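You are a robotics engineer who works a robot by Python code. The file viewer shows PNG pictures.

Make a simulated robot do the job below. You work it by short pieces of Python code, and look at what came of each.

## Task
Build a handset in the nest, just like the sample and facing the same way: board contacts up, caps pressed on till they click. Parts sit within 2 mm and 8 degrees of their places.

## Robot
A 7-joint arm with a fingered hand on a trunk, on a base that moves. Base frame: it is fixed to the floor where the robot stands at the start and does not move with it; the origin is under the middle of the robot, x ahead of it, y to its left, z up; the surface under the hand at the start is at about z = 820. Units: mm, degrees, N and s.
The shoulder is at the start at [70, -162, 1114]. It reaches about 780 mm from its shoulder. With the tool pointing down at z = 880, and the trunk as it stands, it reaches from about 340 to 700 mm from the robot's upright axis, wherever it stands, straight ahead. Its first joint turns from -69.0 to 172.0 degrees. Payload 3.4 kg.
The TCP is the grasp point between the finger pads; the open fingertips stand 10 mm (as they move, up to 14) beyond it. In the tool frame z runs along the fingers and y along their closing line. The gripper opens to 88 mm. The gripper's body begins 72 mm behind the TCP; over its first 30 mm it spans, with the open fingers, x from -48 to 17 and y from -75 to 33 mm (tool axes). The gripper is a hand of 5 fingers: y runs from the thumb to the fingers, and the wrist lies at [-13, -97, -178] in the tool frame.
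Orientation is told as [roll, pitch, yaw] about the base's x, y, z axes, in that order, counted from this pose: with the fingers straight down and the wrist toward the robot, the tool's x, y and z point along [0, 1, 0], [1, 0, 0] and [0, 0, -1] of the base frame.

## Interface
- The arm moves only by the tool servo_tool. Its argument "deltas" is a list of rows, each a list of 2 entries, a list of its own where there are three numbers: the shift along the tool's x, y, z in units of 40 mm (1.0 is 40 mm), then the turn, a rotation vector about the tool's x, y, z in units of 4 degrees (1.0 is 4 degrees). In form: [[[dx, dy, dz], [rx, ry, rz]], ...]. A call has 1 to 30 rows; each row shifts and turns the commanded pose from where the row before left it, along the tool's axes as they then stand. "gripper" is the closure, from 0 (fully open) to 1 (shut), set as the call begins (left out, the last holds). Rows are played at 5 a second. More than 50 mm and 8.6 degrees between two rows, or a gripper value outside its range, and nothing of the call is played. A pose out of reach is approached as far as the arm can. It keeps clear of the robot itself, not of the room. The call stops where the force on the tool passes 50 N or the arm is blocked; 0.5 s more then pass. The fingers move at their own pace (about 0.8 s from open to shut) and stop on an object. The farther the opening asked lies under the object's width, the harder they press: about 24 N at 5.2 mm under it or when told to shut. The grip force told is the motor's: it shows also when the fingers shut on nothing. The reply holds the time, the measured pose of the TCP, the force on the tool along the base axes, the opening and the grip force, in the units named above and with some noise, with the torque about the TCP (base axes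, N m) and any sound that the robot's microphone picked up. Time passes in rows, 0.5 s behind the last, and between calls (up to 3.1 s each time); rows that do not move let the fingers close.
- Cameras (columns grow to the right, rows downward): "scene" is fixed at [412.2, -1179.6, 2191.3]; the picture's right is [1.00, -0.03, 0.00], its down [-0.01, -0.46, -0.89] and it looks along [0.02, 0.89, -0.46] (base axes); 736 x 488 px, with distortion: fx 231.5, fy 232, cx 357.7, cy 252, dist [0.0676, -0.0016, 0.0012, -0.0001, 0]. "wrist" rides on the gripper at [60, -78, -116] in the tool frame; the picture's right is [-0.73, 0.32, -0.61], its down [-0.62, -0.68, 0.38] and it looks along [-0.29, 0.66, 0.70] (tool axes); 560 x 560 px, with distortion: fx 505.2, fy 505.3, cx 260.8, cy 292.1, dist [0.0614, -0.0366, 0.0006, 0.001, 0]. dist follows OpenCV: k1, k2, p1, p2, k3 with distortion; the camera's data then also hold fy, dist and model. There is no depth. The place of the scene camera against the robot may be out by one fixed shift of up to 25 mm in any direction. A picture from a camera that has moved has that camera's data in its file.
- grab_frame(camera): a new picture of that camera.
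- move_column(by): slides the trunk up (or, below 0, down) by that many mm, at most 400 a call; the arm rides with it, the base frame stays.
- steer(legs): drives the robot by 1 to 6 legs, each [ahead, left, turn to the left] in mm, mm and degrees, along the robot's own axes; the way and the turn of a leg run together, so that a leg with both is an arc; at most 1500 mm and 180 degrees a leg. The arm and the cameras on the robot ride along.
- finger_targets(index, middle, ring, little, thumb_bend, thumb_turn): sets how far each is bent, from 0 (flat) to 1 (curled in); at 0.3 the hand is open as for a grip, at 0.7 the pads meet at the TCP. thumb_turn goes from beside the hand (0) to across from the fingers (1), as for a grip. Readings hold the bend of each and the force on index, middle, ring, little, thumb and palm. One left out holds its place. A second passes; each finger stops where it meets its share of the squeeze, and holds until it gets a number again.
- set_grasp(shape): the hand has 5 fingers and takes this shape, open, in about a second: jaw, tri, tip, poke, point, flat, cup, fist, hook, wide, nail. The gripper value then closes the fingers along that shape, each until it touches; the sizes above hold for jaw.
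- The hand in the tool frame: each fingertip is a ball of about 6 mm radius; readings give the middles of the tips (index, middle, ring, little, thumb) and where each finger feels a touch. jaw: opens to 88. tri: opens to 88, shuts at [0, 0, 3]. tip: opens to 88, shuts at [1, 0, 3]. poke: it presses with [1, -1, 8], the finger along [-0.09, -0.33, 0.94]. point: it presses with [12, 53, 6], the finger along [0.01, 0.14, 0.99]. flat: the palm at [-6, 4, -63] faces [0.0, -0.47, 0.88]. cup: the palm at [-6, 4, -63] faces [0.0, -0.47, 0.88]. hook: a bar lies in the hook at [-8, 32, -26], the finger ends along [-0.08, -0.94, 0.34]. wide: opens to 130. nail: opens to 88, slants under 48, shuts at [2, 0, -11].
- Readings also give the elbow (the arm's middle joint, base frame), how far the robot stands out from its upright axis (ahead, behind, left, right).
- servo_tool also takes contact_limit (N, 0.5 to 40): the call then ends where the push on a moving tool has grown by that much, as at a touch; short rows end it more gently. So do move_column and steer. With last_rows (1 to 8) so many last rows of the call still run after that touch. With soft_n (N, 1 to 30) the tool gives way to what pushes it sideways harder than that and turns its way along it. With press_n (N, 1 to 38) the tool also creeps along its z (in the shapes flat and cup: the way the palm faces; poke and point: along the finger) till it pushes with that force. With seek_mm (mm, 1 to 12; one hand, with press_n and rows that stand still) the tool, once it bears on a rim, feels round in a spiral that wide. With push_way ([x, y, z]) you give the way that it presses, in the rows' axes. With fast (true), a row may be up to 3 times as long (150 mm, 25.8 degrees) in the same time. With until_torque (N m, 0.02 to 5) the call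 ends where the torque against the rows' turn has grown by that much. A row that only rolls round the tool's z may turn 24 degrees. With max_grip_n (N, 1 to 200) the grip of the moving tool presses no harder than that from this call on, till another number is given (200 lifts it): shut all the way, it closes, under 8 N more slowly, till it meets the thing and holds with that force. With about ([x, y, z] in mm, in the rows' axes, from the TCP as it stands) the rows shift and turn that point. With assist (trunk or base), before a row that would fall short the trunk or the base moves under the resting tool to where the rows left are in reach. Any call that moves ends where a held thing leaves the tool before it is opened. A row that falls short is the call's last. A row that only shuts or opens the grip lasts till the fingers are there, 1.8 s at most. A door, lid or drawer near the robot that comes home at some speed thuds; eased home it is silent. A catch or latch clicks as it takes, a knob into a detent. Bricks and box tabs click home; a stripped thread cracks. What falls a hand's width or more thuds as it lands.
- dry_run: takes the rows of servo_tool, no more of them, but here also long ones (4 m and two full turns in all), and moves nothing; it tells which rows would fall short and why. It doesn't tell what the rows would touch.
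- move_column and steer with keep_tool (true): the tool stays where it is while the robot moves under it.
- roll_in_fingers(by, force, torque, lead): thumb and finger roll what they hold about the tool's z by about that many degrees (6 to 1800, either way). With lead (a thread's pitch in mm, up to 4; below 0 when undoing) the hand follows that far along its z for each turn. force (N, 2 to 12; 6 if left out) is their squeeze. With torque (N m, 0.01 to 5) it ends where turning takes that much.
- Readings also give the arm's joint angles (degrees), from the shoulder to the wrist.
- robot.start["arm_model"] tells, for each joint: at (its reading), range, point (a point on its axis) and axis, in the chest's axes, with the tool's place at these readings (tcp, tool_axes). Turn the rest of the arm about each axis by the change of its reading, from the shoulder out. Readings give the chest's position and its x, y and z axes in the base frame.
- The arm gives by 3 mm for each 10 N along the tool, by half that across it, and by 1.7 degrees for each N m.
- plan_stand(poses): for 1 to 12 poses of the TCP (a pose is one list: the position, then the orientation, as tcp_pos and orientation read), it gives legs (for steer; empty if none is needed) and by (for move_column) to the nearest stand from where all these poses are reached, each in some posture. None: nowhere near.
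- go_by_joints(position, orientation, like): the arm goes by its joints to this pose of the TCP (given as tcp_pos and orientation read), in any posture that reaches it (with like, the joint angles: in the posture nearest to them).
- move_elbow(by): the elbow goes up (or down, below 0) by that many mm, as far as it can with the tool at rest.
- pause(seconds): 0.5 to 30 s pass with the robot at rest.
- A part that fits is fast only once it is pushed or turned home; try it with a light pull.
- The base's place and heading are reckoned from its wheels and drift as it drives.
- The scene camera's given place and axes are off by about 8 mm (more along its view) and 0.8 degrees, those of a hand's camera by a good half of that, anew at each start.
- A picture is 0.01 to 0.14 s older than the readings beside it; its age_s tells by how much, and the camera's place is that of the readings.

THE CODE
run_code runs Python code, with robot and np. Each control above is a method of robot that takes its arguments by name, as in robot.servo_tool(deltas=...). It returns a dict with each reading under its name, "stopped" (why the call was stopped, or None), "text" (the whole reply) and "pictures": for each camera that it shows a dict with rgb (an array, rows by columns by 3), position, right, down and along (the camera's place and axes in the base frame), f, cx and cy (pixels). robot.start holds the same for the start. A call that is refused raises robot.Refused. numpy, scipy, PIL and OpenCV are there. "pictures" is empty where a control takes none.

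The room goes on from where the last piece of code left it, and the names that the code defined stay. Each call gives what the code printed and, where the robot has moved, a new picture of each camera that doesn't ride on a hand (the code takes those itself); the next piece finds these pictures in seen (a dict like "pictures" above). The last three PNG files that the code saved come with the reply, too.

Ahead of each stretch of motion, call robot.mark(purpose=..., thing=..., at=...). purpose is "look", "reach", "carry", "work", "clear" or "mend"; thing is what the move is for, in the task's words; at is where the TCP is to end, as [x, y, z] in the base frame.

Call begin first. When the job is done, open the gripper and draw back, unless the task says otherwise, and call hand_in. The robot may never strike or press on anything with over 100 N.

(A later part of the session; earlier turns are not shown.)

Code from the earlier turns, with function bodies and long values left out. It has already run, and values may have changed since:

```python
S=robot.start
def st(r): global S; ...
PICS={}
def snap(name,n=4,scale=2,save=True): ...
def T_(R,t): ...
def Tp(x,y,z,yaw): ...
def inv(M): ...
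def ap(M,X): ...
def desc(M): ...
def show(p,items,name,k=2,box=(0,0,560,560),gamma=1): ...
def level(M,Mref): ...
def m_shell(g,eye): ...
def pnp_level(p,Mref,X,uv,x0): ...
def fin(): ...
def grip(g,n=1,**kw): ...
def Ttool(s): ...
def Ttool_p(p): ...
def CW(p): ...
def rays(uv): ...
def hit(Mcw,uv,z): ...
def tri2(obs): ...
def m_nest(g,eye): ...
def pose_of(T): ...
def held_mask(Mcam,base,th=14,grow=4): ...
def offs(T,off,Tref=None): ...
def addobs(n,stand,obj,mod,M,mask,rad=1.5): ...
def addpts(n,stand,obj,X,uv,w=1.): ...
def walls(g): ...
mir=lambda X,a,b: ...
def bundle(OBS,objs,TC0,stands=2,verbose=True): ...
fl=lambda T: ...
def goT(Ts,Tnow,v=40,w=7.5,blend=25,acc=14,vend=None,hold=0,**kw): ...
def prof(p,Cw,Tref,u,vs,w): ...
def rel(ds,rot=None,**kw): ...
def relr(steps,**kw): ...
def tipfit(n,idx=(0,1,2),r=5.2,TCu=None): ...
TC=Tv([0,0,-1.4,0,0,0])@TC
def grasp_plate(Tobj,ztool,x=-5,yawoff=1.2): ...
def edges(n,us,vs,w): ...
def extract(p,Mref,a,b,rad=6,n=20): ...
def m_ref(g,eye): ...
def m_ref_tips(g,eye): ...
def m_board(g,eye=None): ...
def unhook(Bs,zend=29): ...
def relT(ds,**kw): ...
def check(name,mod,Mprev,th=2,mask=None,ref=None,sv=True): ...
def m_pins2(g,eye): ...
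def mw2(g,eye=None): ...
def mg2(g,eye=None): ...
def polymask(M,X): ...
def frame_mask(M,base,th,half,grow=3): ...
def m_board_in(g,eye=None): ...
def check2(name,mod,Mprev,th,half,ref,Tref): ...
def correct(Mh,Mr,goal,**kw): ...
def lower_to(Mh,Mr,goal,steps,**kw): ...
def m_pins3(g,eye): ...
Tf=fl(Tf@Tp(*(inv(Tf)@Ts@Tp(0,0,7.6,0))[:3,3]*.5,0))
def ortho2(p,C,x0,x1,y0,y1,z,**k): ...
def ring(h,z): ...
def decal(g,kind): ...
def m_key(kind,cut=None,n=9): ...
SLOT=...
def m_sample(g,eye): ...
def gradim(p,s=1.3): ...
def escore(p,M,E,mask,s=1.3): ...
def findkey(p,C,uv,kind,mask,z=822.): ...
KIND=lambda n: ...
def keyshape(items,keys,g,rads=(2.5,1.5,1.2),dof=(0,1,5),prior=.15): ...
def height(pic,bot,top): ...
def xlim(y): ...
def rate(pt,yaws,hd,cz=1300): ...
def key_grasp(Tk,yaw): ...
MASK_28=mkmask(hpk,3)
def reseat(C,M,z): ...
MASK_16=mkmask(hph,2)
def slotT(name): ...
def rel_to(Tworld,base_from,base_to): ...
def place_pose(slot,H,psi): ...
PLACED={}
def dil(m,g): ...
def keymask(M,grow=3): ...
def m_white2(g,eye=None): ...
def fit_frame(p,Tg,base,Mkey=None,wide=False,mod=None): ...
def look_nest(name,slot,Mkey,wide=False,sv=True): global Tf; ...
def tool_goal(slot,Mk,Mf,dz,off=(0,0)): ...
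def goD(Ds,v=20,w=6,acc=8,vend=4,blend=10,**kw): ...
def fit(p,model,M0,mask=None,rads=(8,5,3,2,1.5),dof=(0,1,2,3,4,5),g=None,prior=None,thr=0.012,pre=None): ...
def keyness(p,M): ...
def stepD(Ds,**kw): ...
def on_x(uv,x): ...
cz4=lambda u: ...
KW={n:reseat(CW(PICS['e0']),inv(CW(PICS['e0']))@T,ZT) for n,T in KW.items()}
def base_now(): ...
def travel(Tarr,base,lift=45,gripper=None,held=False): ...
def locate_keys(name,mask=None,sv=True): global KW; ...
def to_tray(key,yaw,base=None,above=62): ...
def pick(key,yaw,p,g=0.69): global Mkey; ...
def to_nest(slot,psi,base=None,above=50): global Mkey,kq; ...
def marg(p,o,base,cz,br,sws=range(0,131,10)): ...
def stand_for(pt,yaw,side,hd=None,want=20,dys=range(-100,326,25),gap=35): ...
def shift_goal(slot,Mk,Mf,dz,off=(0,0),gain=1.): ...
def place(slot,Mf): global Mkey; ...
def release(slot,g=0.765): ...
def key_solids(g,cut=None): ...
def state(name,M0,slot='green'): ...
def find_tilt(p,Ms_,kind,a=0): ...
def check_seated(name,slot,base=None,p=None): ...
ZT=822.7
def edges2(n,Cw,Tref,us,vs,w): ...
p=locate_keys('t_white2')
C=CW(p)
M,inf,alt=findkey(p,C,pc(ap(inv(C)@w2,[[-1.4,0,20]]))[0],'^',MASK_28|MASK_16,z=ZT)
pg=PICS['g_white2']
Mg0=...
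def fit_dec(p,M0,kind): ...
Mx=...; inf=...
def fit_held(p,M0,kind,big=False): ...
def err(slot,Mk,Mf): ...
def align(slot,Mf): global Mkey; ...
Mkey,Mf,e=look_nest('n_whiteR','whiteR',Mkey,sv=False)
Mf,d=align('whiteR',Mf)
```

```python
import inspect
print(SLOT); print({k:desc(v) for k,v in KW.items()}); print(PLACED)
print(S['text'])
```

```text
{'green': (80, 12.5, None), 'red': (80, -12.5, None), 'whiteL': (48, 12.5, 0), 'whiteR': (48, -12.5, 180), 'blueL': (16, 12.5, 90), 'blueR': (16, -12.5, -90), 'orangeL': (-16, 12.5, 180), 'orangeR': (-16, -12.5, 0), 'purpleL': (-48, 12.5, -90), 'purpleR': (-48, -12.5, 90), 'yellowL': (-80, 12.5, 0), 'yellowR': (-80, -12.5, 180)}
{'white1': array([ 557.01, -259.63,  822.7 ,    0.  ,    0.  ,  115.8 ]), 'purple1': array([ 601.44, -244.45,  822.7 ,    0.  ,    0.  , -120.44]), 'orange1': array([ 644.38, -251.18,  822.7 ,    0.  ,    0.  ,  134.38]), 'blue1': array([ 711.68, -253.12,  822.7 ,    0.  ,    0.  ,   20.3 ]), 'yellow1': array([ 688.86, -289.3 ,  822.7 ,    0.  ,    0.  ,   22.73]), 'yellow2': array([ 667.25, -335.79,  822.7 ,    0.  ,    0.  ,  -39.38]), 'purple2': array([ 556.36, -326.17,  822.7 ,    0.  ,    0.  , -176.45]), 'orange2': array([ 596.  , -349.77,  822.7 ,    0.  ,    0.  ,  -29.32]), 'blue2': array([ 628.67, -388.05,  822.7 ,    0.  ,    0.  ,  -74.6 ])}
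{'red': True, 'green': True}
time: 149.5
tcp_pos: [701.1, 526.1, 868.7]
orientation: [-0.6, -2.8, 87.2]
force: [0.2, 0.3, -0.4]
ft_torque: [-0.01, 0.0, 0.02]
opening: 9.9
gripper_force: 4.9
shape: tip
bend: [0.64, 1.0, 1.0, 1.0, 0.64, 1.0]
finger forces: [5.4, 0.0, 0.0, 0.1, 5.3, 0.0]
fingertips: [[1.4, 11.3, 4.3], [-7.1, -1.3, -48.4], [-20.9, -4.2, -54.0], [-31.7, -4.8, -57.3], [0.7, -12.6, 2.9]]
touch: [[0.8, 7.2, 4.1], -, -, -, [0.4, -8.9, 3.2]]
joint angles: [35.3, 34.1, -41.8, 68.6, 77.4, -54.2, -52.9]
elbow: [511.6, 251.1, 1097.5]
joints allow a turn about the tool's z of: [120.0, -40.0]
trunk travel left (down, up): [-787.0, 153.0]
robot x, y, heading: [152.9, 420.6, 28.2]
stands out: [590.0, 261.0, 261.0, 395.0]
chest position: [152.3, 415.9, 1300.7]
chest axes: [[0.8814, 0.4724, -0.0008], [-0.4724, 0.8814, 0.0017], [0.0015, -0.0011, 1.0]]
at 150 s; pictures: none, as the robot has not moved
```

```python
robot.mark(purpose='carry',thing='white key',at=[701.1,526.1,864.5])
st(robot.move_column(by=-4.5,contact_limit=3)); fin(); print(S['chest position'])
Mkey,Mf,e=look_nest('p_whiteR','whiteR',Mkey); print(err('whiteR',Mkey,Mf).round(2))
```

```text
{'time': 150.6, 'stopped': None, 'tcp_pos': [702.2, 524.5, 865.1], 'orientation': [-0.6, -2.8, 87.2], 'force': [0.6, -0.4, 0.3], 'opening': 8.1, 'gripper_force': 4.7, 'robot x, y, heading': [152.9, 420.6, 28.2], 'joint angles': [35.4, 34.2, -42.0, 68.6, 77.6, -54.0, -52.9]}
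tips [[0.4, 6.8, 3.2], [-7.1, -1.3, -48.4], [-22.1, -4.4, -53.2], [-30.2, -4.8, -58.1], [0.0, -10.9, 2.0]] ff [3.5, 0.1, 0.0, 0.0, 3.3, 0.0] tq [-0.01, 0.0, 0.02]
[150.9, 414.8, 1298.6]
p_whiteR key in tool [   1.3    -2.04   17.67 -177.35   -0.43   -1.18] 0.159 0.85 46 | frame [653.12 538.44 851.42   0.08  -0.03  -3.12] 0.049 1.0 303
   key in pocket (u,v,z,r,p,y) [ 0.06 -0.12  1.57 -0.01 -1.07  1.5 ]
[ 0.03 -0.12  1.57]
at 151 s; pictures: scene, p_whiteR.png
```

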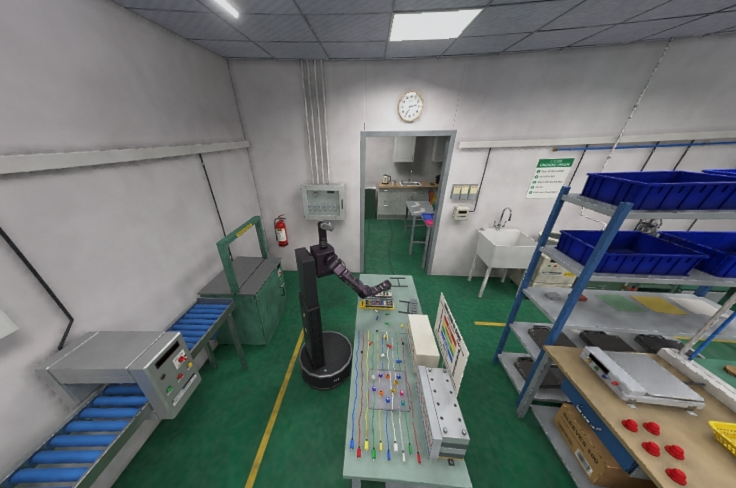

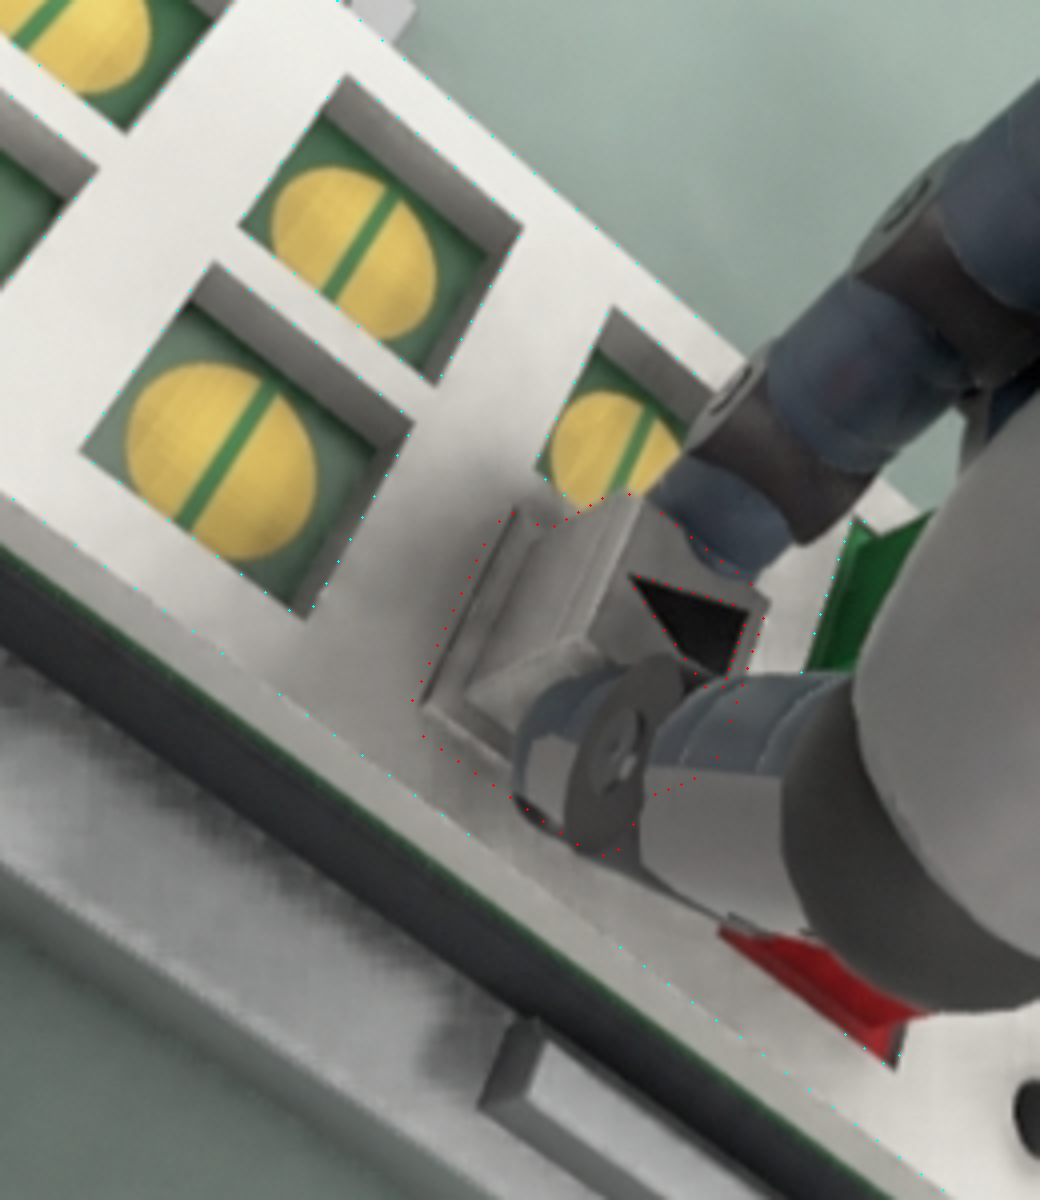

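```python
st(robot.move_column(by=-2,contact_limit=3))
release('whiteR')
```

```text
{'time': 151.5, 'stopped': None, 'tcp_pos': [701.8, 525.5, 862.6], 'orientation': [-0.6, -2.8, 87.2], 'force': [-0.9, 0.2, 0.4], 'opening': 5.8, 'gripper_force': 4.7, 'robot x, y, heading': [152.9, 420.6, 28.2], 'joint angles': [35.4, 33.9, -42.0, 68.0, 77.7, -53.9, -53.4]}
{'time': 152.9, 'stopped': None, 'tcp_pos': [702.7, 523.3, 861.0], 'orientation': [-0.6, -2.8, 87.2], 'force': [0.2, 0.1, 0.5], 'opening': 22.1, 'gripper_force': 0.1, 'robot x, y, heading': [152.9, 420.6, 28.2], 'joint angles': [35.2, 34.1, -41.9, 68.0, 77.9, -53.8, -53.7]}
tips [[0.6, 16.1, 2.8], [-6.4, -4.4, -40.8], [-20.8, -6.1, -47.5], [-29.8, -6.5, -52.2], [-0.1, -16.9, 1.9]] ff [0.1, 0.0, 0.1, 0.0, 0.0, 0.0] tq [-0.02, 0.03, -0.01]
whiteR SEATED [ 0.25  0.15  0.22  0.15 -0.22  1.61] 0.092 0.86 43 frame [653.7  539.59 851.27   0.09  -0.04  -3.16] 0.046
at 153 s; pictures: scene, r_whiteR.png
```

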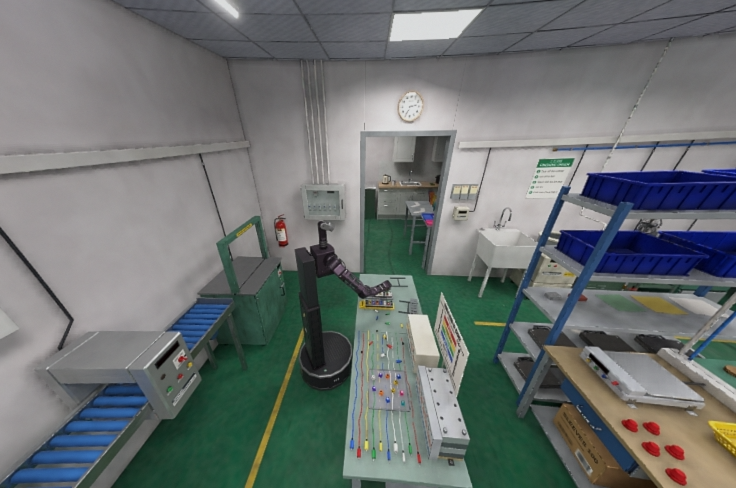

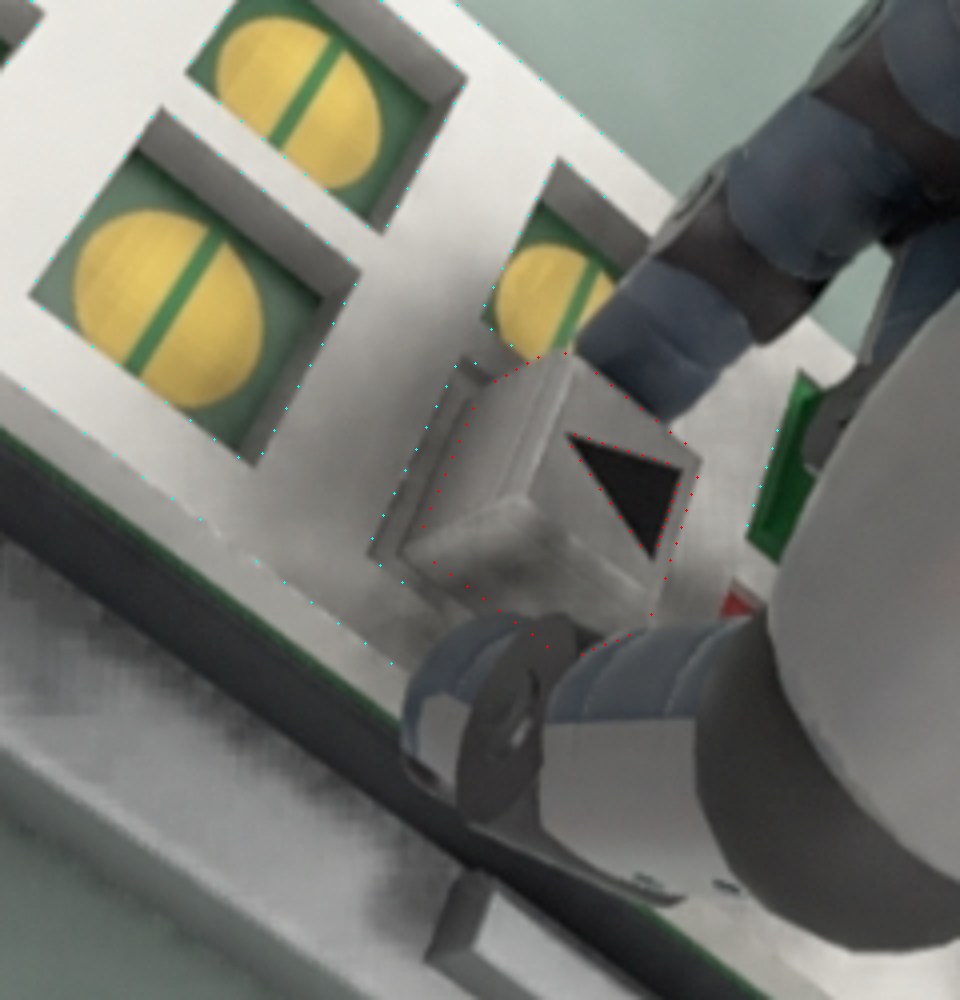

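```python
p=to_tray('white1',114)
```

```text
stand [116.  -8.  28.] 20
{'time': 156.2, 'stopped': None, 'tcp_pos': [594.7, 172.3, 905.4], 'orientation': [0.2, -0.1, 116.1], 'force': [0.2, -0.1, -0.4], 'opening': 22.1, 'gripper_force': 0.0, 'robot x, y, heading': [152.9, 420.6, 28.2], 'joint angles': [-15.1, 82.8, -21.3, 81.9, 129.1, -63.9, -117.3]}
{'time': 159.3, 'stopped': None, 'tcp_pos': [560.6, -272.5, 904.7], 'orientation': [0.2, 0.0, 116.2], 'force': [-1.3, -0.1, -0.2], 'opening': 22.1, 'gripper_force': 0.0, 'robot x, y, heading': [118.7, -28.6, 28.4], 'joint angles': [-15.2, 82.9, -21.3, 82.0, 129.2, -63.8, -117.3]}
t_white1 seen ['white1', 'purple2'] drift [5.1 3. ] 0.25 0.28 0.89
at 159 s; pictures: scene, t_white1.png
```

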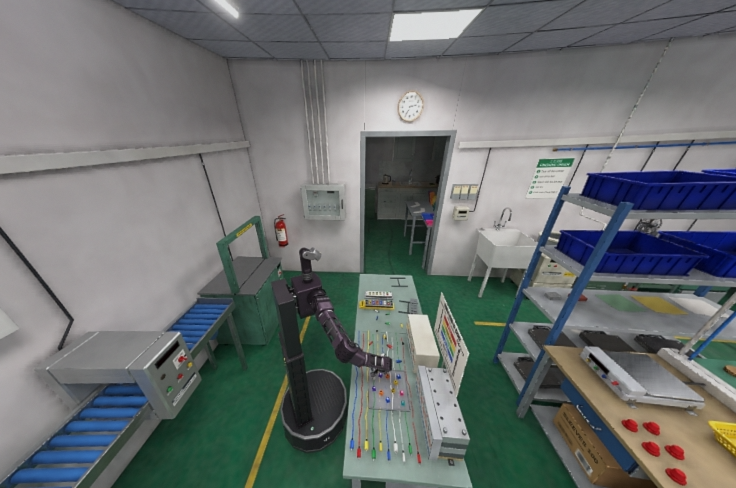

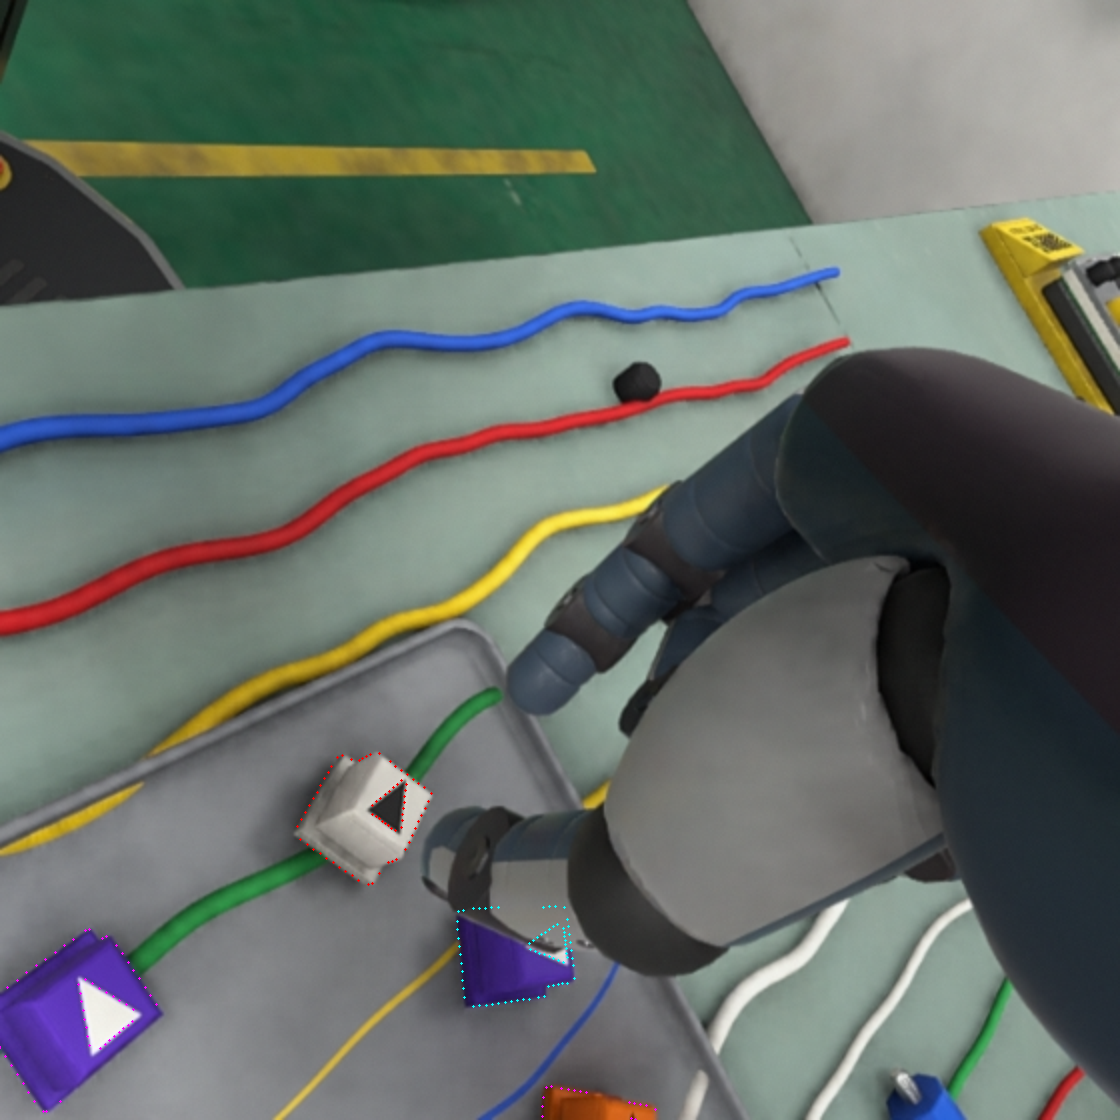

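```python
pick('white1',114,p)
```

```text
white1 [ 561.97 -256.73  822.7     0.      0.    114.26] 0.219 0.81 69
{'time': 161.0, 'stopped': None, 'tcp_pos': [561.6, -252.9, 844.0], 'orientation': [-0.2, -0.2, 114.2], 'force': [-0.8, -0.1, -0.4], 'opening': 27.1, 'gripper_force': 0.1, 'robot x, y, heading': [118.6, -28.7, 28.4], 'joint angles': [-5.4, 69.4, -25.2, 73.9, 117.2, -65.4, -115.0]}
  off [-0.47 -1.35  3.04] 0.155 0.95
{'time': 161.6, 'stopped': None, 'tcp_pos': [563.0, -253.6, 840.0], 'orientation': [-0.2, -0.2, 114.2], 'force': [-0.7, -0.5, 0.4], 'opening': 27.1, 'gripper_force': 0.0, 'robot x, y, heading': [118.6, -28.7, 28.4], 'joint angles': [-4.9, 68.8, -25.4, 72.8, 116.8, -65.8, -115.6]}
  off [-0.23  0.32 -0.13] 0.135 0.97
{'time': 163.2, 'stopped': None, 'tcp_pos': [562.7, -253.5, 840.2], 'orientation': [-0.2, -0.2, 114.2], 'force': [0.3, -0.2, -0.1], 'opening': 10.1, 'gripper_force': 5.2, 'robot x, y, heading': [118.6, -28.7, 28.4], 'joint angles': [-4.9, 68.8, -25.4, 72.9, 116.8, -65.8, -115.5]}
tips [[-0.3, 12.2, 3.6], [-7.4, -3.3, -45.5], [-20.9, -5.9, -51.0], [-29.6, -7.0, -55.3], [-0.2, -12.7, 2.8]] ff [4.7, 0.1, 0.0, 0.0, 4.6, 0.0] tq [0.02, 0.01, 0.0]
  held [  0.31   0.35  18.4  179.98  -0.52  89.33] 0.093 0.98 47 [[0.3, 7.8, 3.6], None, None, None, [0.5, -7.9, 3.0]]
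at 163 s; pictures: scene, h_white1.png
```

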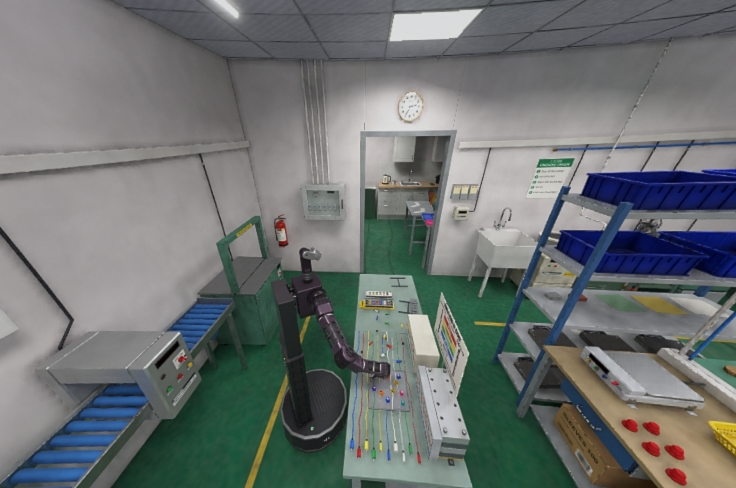

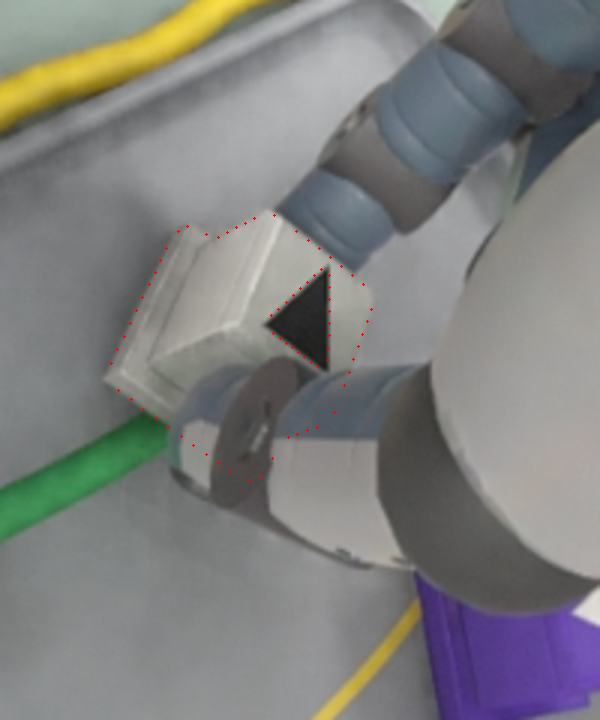

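```python
Mf=to_nest('whiteL',-4.5)
```

```text
stand [168. 649.  28.] 20
{'time': 167.9, 'stopped': None, 'tcp_pos': [652.3, -126.3, 911.0], 'orientation': [-0.3, 0.2, -3.0], 'force': [-0.6, -0.5, -0.6], 'opening': 9.8, 'gripper_force': 5.3, 'robot x, y, heading': [118.6, -28.7, 28.4], 'joint angles': [0.9, 54.8, -19.7, 112.8, 17.2, -72.6, 66.5]}
{'time': 172.1, 'stopped': None, 'tcp_pos': [696.0, 572.5, 911.6], 'orientation': [-0.1, 0.2, -2.3], 'force': [-0.8, -0.4, -0.4], 'opening': 10.0, 'gripper_force': 5.3, 'robot x, y, heading': [157.4, 656.7, 29.5], 'joint angles': [1.0, 54.6, -19.7, 112.9, 17.0, -73.1, 66.9]}
tips [[0.3, 10.6, 3.5], [-7.2, -1.8, -47.3], [-20.7, -4.2, -52.9], [-30.9, -4.8, -57.8], [0.7, -13.2, 3.4]] ff [5.5, 0.0, 0.0, 0.0, 5.4, 0.0] tq [-0.01, -0.03, 0.01]
n_whiteL key in tool [  1.05  -0.85  18.53 179.17  -0.56  89.17] 0.132 0.96 51 | frame [653.55 541.74 852.16   0.02  -0.01  -2.57] 0.063 1.0 150
   key in pocket (u,v,z,r,p,y) [-7.85 20.89 46.78 -0.97  0.82  1.08]
at 172 s; pictures: scene, n_whiteL.png
```

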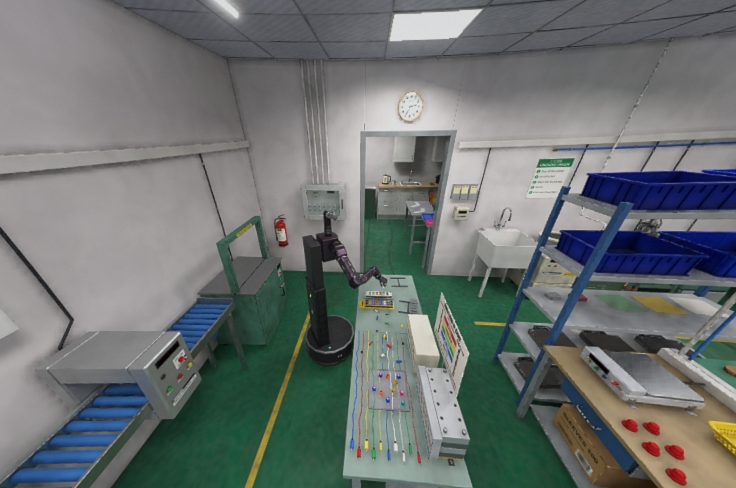

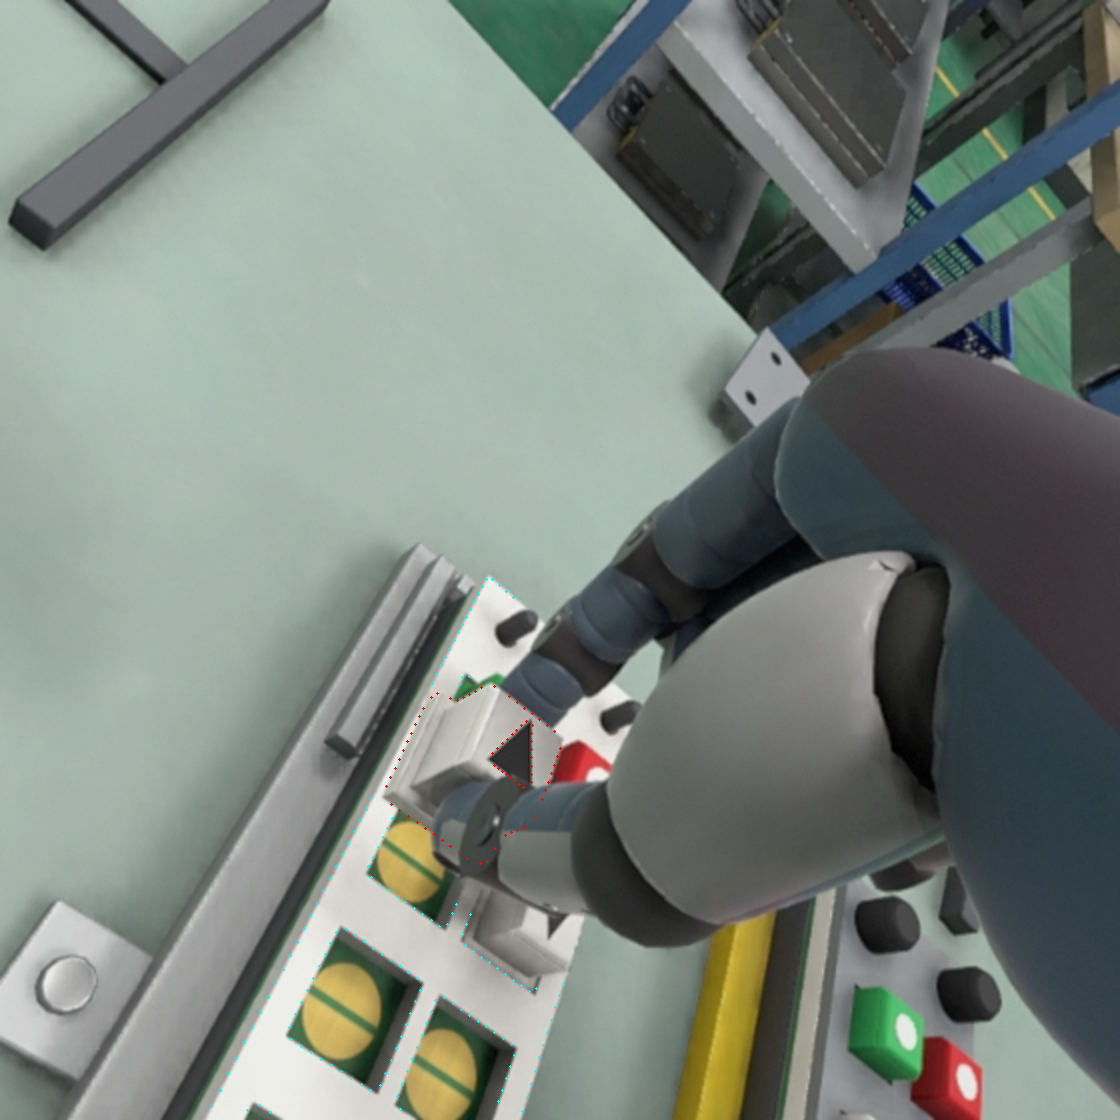

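```python
Mf,d=align('whiteL',Mf); print(d)
```

```text
{'time': 173.4, 'stopped': None, 'tcp_pos': [703.1, 547.8, 877.4], 'orientation': [1.0, -0.7, -3.3], 'force': [0.9, 0.2, -0.3], 'opening': 10.0, 'gripper_force': 4.8, 'robot x, y, heading': [157.5, 656.8, 29.5], 'joint angles': [-3.2, 53.9, -18.4, 106.4, 14.6, -63.7, 67.7]}
p_whiteL key in tool [  0.96  -0.74  18.56 178.93  -0.32  88.8 ] 0.157 0.98 51 | frame [653.63 540.51 851.57   0.01  -0.11  -2.58] 0.06 1.0 171
   key in pocket (u,v,z,r,p,y) [ 0.69 -1.3  13.01 -0.11 -0.27  0.46]
{'time': 174.3, 'stopped': None, 'tcp_pos': [703.3, 551.2, 870.9], 'orientation': [1.0, -0.7, -3.3], 'force': [-0.4, -0.7, -0.5], 'opening': 10.0, 'gripper_force': 5.3, 'robot x, y, heading': [157.4, 656.8, 29.5], 'joint angles': [-3.0, 53.0, -18.9, 105.4, 13.7, -63.2, 67.6]}
p_whiteL key in tool [  0.73  -0.73  18.6  178.38  -0.34  89.19] 0.178 0.9 49 | frame [653.58 540.96 852.26   0.01  -0.06  -2.56] 0.067 1.0 146
   key in pocket (u,v,z,r,p,y) [-0.24  0.52  6.46 -0.63 -0.21  0.09]
   foot [-0.24  0.54  6.46]
{'time': 174.6, 'stopped': None, 'tcp_pos': [703.3, 551.1, 870.8], 'orientation': [1.0, -0.7, -3.3], 'force': [0.6, -0.2, 0.1], 'opening': 10.0, 'gripper_force': 5.0, 'robot x, y, heading': [157.4, 656.8, 29.5], 'joint angles': [-3.0, 52.9, -18.9, 105.4, 13.7, -63.1, 67.6]}
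p_whiteL key in tool [  0.73  -0.7   18.64 178.37  -0.29  89.16] 0.141 0.98 49 | frame [653.48 540.98 852.35   0.01  -0.05  -2.56] 0.061 1.0 147
   key in pocket (u,v,z,r,p,y) [-0.12  0.4   6.26 -0.64 -0.28  0.11]
   foot [-0.13  0.41  6.26]
{'time': 175.0, 'stopped': None, 'tcp_pos': [703.0, 549.5, 872.2], 'orientation': [1.0, -0.7, -3.3], 'force': [0.4, 0.2, -0.2], 'opening': 10.0, 'gripper_force': 4.7, 'robot x, y, heading': [157.4, 656.8, 29.5], 'joint angles': [-3.1, 53.1, -18.8, 105.4, 13.9, -63.0, 67.6]}
p_whiteL key in tool [  0.82  -0.62  18.68 178.68  -0.19  88.94] 0.161 0.98 49 | frame [653.72 540.93 852.17  -0.    -0.06  -2.56] 0.065 1.0 154
   key in pocket (u,v,z,r,p,y) [ 0.51 -0.15  6.87 -0.29 -0.4   0.32]
   foot [ 0.5  -0.14  6.87]
{'time': 175.3, 'stopped': None, 'tcp_pos': [703.0, 549.4, 872.1], 'orientation': [1.0, -0.7, -3.3], 'force': [-0.3, -0.3, 0.1], 'opening': 10.0, 'gripper_force': 5.1, 'robot x, y, heading': [157.4, 656.8, 29.5], 'joint angles': [-3.1, 53.1, -18.8, 105.4, 13.9, -63.1, 67.6]}
p_whiteL key in tool [  0.82  -0.55  18.74 178.74  -0.1   88.9 ] 0.216 0.96 50 | frame [653.67 541.04 852.1    0.    -0.07  -2.56] 0.065 1.0 156
   key in pocket (u,v,z,r,p,y) [ 0.58 -0.32  6.77 -0.25 -0.48  0.36]
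   foot [ 0.57 -0.32  6.77]
[ 0.57131192 -0.31900085  6.77248995]
at 175 s; pictures: scene
```

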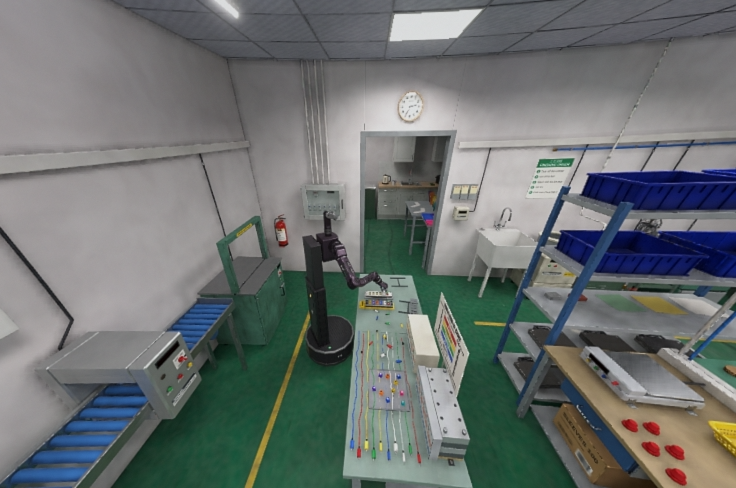

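```python
stepD([shift_goal('whiteL',Mkey,Mf,5.8,gain=.7)])
Mkey,Mf,e=look_nest('p_whiteL','whiteL',Mkey); d=err('whiteL',Mkey,Mf); print(d.round(2))
```

```text
{'time': 175.7, 'stopped': None, 'tcp_pos': [701.3, 550.9, 870.2], 'orientation': [1.0, -0.7, -3.3], 'force': [-1.1, -0.2, 0.0], 'opening': 10.0, 'gripper_force': 5.0, 'robot x, y, heading': [157.4, 656.8, 29.5], 'joint angles': [-3.0, 52.8, -19.0, 105.2, 13.6, -63.1, 67.6]}
p_whiteL key in tool [  1.11  -0.61  18.76 179.58  -0.27  88.95] 0.078 0.96 50 | frame [652.77 540.62 852.19  -0.    -0.05  -2.56] 0.059 1.0 146
   key in pocket (u,v,z,r,p,y) [-0.22  1.01  5.2   0.57 -0.28  0.33]
[-0.22  1.    5.2 ]
at 176 s; pictures: scene, p_whiteL.png
```

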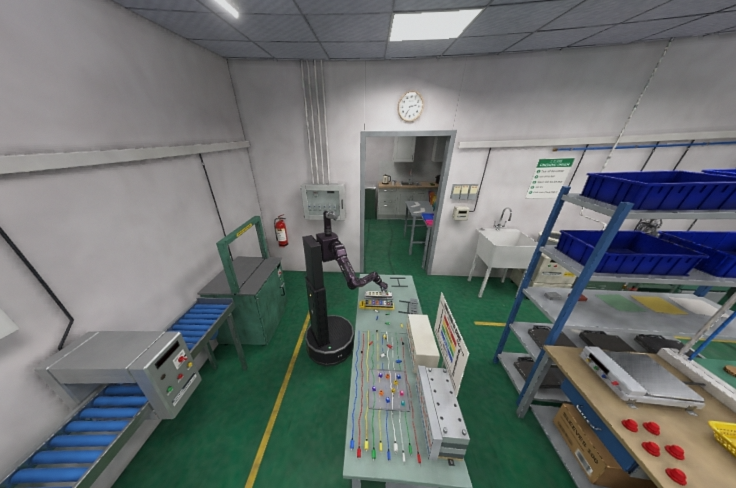

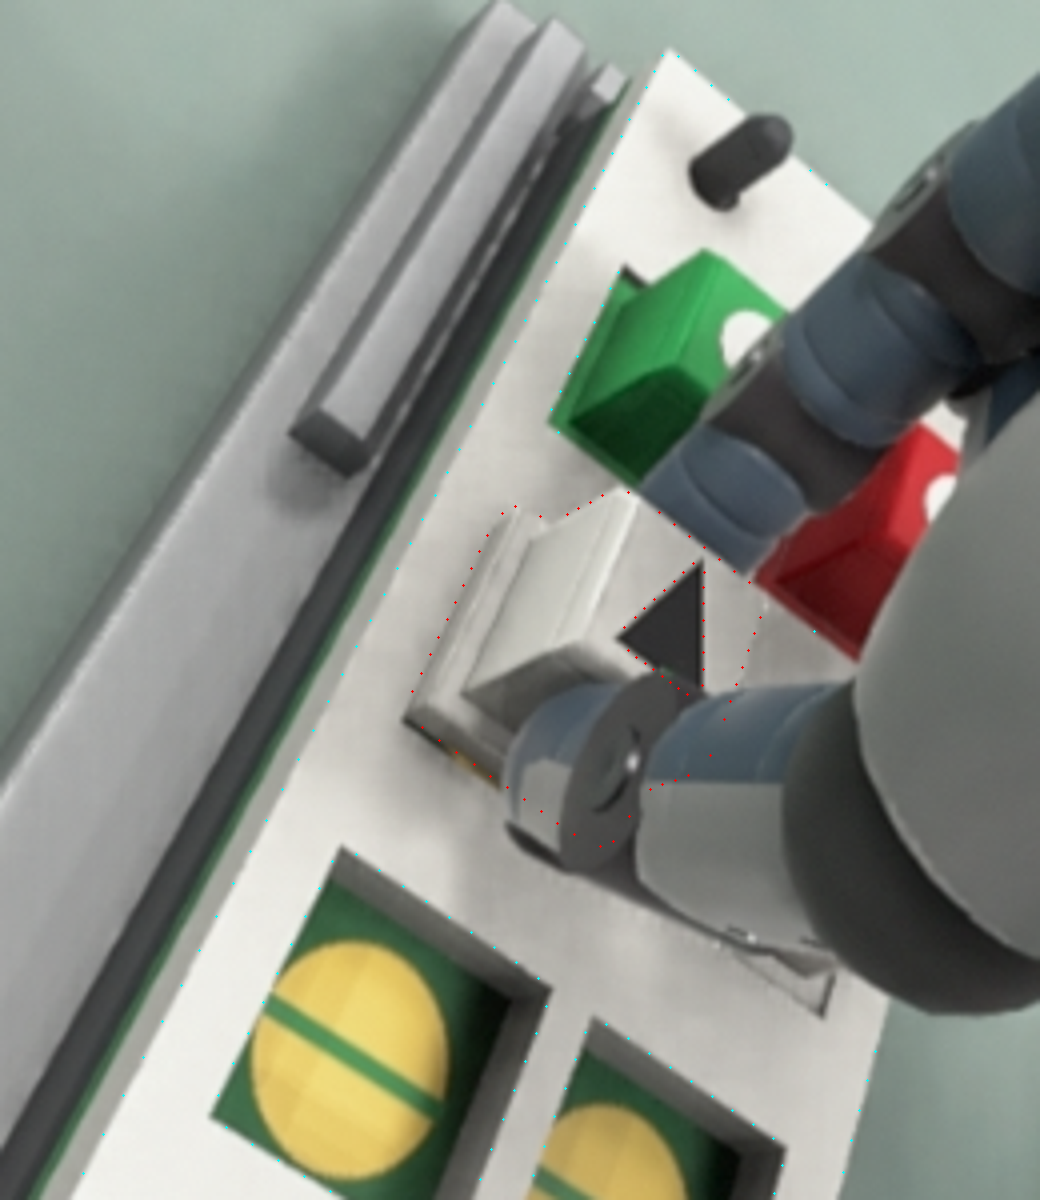

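```python
stepD([shift_goal('whiteL',Mkey,Mf,d[2],gain=.7)])
Mkey,Mf,e=look_nest('p_whiteL','whiteL',Mkey,sv=False); d=err('whiteL',Mkey,Mf); print(d.round(2))
```

```text
{'time': 176.1, 'stopped': None, 'tcp_pos': [702.9, 551.1, 870.0], 'orientation': [1.0, -0.7, -3.3], 'force': [-1.1, 0.1, -0.4], 'opening': 10.0, 'gripper_force': 4.8, 'robot x, y, heading': [157.4, 656.8, 29.5], 'joint angles': [-3.2, 52.9, -18.9, 105.2, 13.5, -62.9, 67.7]}
p_whiteL key in tool [   1.49   -0.83   18.71 -179.35   -0.67   89.15] 0.14 0.94 50 | frame [654.49 541.6  851.62  -0.01  -0.06  -2.58] 0.071 1.0 151
   key in pocket (u,v,z,r,p,y) [-0.78  0.79  4.73  1.64  0.1   0.13]
[-0.78  0.75  4.73]
at 176 s; pictures: scene
```

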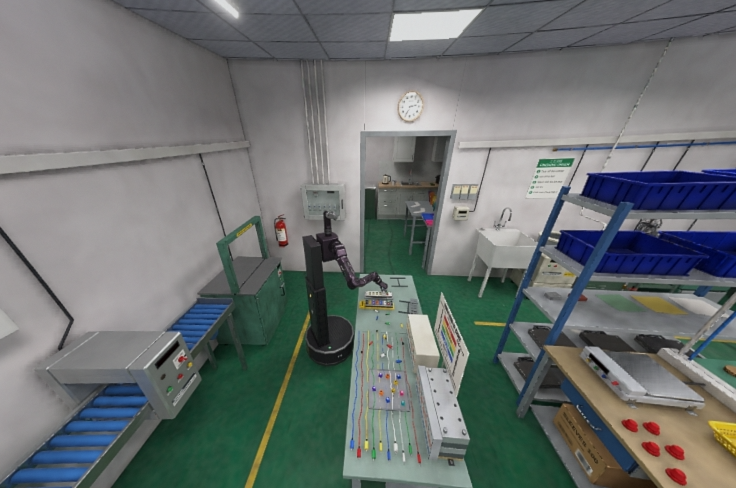

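```python
stepD([shift_goal('whiteL',Mkey,Mf,d[2]+.8,gain=.55)])
Mkey,Mf,e=look_nest('p_whiteL','whiteL',Mkey,sv=False); d=err('whiteL',Mkey,Mf); print(d.round(2))
```

```text
{'time': 176.5, 'stopped': None, 'tcp_pos': [701.8, 548.5, 870.4], 'orientation': [1.0, -0.7, -3.3], 'force': [0.6, -0.7, 0.0], 'opening': 10.0, 'gripper_force': 5.2, 'robot x, y, heading': [157.4, 656.8, 29.5], 'joint angles': [-3.4, 53.0, -18.8, 105.5, 13.6, -62.9, 67.8]}
p_whiteL key in tool [  1.24  -0.73  18.71 179.88  -0.51  89.44] 0.156 0.85 46 | frame [654.29 540.23 852.08   0.03   0.05  -2.05] 0.298 0.81 135
   key in pocket (u,v,z,r,p,y) [-0.84 -0.68  5.25  0.86 -0.16 -0.65]
[-0.85 -0.71  5.25]
at 177 s; pictures: scene
```

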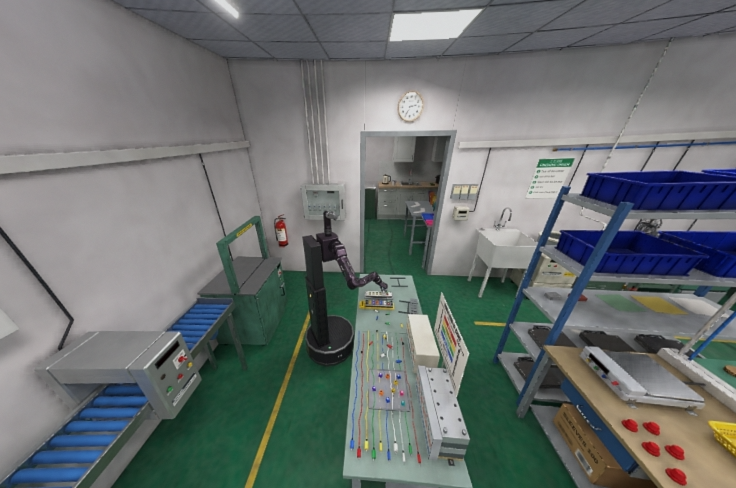

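```python
for i in range(3):
    Mkey,Mf,e=look_nest('p_whiteL','whiteL',Mkey,sv=(i==2)); d=err('whiteL',Mkey,Mf); print(d.round(2))
```

```text
p_whiteL key in tool [  0.91  -0.67  18.73 178.97  -0.43  89.17] 0.163 0.88 49 | frame [654.3  540.23 852.14   0.03   0.07  -1.91] 0.361 0.7 135
   key in pocket (u,v,z,r,p,y) [-0.77 -1.12  5.18 -0.04 -0.26 -0.51]
[-0.78 -1.12  5.18]
p_whiteL key in tool [  0.86  -0.63  18.74 178.79  -0.36  89.02] 0.136 0.92 48 | frame [654.29 540.23 852.15   0.03   0.07  -1.89] 0.378 0.7 137
   key in pocket (u,v,z,r,p,y) [-0.72 -1.19  5.15 -0.22 -0.34 -0.38]
[-0.73 -1.19  5.15]
p_whiteL key in tool [  0.84  -0.61  18.76 178.74  -0.34  89.01] 0.12 0.92 48 | frame [654.34 540.18 851.75   0.01  -0.03  -2.48] 0.061 0.91 130
   key in pocket (u,v,z,r,p,y) [-0.87 -0.68  5.45 -0.26 -0.26  0.23]
[-0.88 -0.67  5.45]
at 177 s; pictures: p_whiteL.png
```

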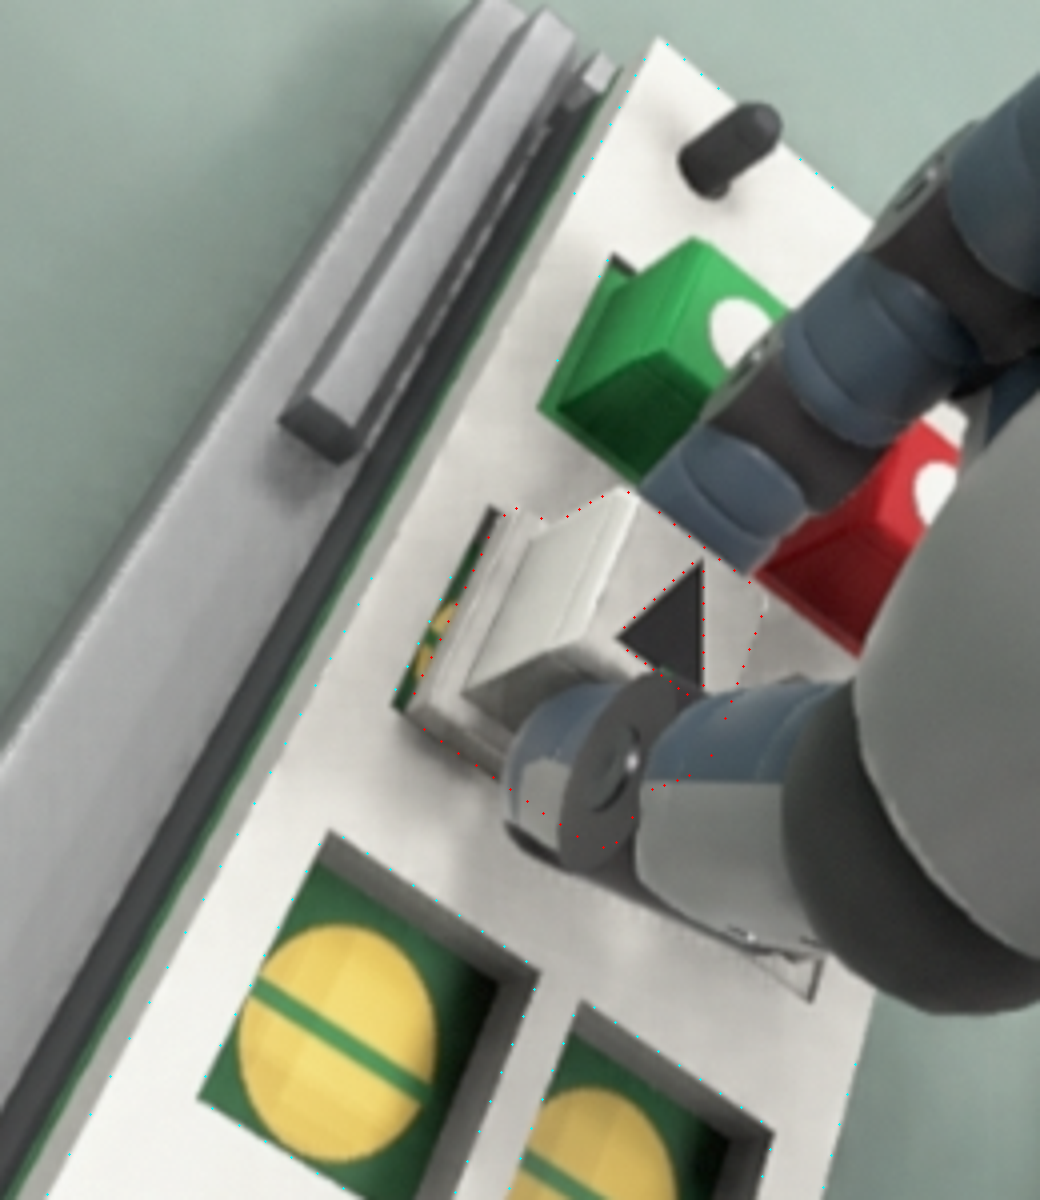

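```python
def look_frame(name,slot,Mk,Mf_prev=None):
    "refit only the frame; the key keeps its pose in the hand"
    p=snap(name,n=1,save=False); C=CW(p); best=None
    for T0 in [Tf]+[Tf@Tp(a,b,c,0) for a,b,c in [(0,.8,0),(0,-.8,0),(0,0,.8),(0,0,-.8),(.8,0,0),(-.8,0,0)]]:
        Mf,inf=fit_frame(p,T0,MASK_16,Mk)
        if best is None or inf['inl']-inf['mad']>best[1]['inl']-best[1]['mad']: best=(Mf,inf)
        if best[1]['inl']>.96 and best[1]['mad']<.1: break
    Mf,inf=best; d=err(slot,Mk,Mf); print(name,'frame',desc(C@Mf),inf['mad'],inf['inl'],inf['n'],'foot',d.round(2))
    return Mf,d,p,inf
def nudge(Mf,w,**kw):
    F=TC@Mf; return stepD([T_(np.eye(3),F[:3,:3]@np.array(w,float))],**kw)
nudge(Mf,[.3,.65,0])
Mf,d,p,inf=look_frame('p_whiteL','whiteL',Mkey)
```

```text
{'time': 176.9, 'stopped': None, 'tcp_pos': [702.0, 549.1, 871.5], 'orientation': [1.0, -0.7, -3.3], 'force': [0.3, -0.2, 0.3], 'opening': 9.9, 'gripper_force': 5.3, 'robot x, y, heading': [157.4, 656.8, 29.5], 'joint angles': [-3.3, 53.1, -18.8, 105.5, 13.7, -63.0, 67.7]}
p_whiteL frame [654.31 540.64 851.67   0.01  -0.06  -2.59] 0.06 1.0 155 foot [-0.58 -0.52  6.1 ]
at 177 s; pictures: scene
```

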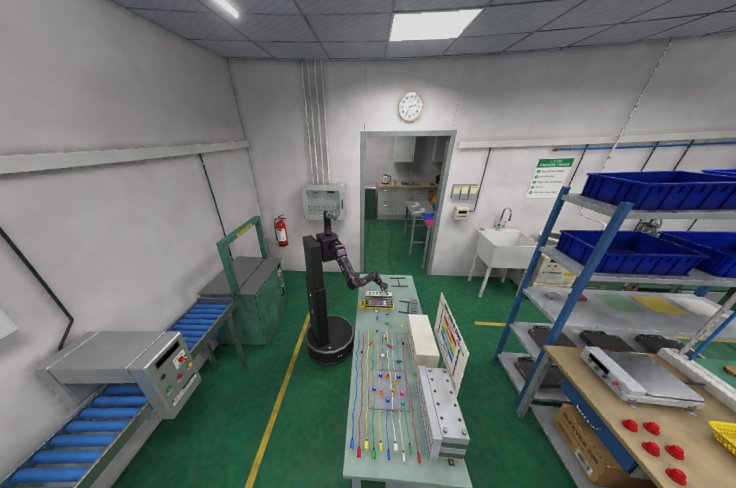

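```python
nudge(Mf,[.3,.25,0])
Mf,d,p,inf=look_frame('p_whiteL','whiteL',Mkey)
Mf,d,p,inf=look_frame('p_whiteL','whiteL',Mkey)
```

```text
{'time': 177.4, 'stopped': None, 'tcp_pos': [704.8, 550.7, 870.5], 'orientation': [1.0, -0.7, -3.3], 'force': [-0.9, 0.6, 0.4], 'opening': 9.9, 'gripper_force': 5.0, 'robot x, y, heading': [157.4, 656.8, 29.5], 'joint angles': [-2.8, 52.8, -19.0, 105.1, 13.7, -63.1, 67.5]}
p_whiteL frame [654.78 541.14 851.65  -0.02  -0.05  -2.56] 0.069 1.0 148 foot [0.85 0.57 5.62]
p_whiteL frame [654.78 541.14 851.65  -0.02  -0.05  -2.56] 0.069 1.0 148 foot [0.85 0.57 5.62]
at 177 s; pictures: scene
```

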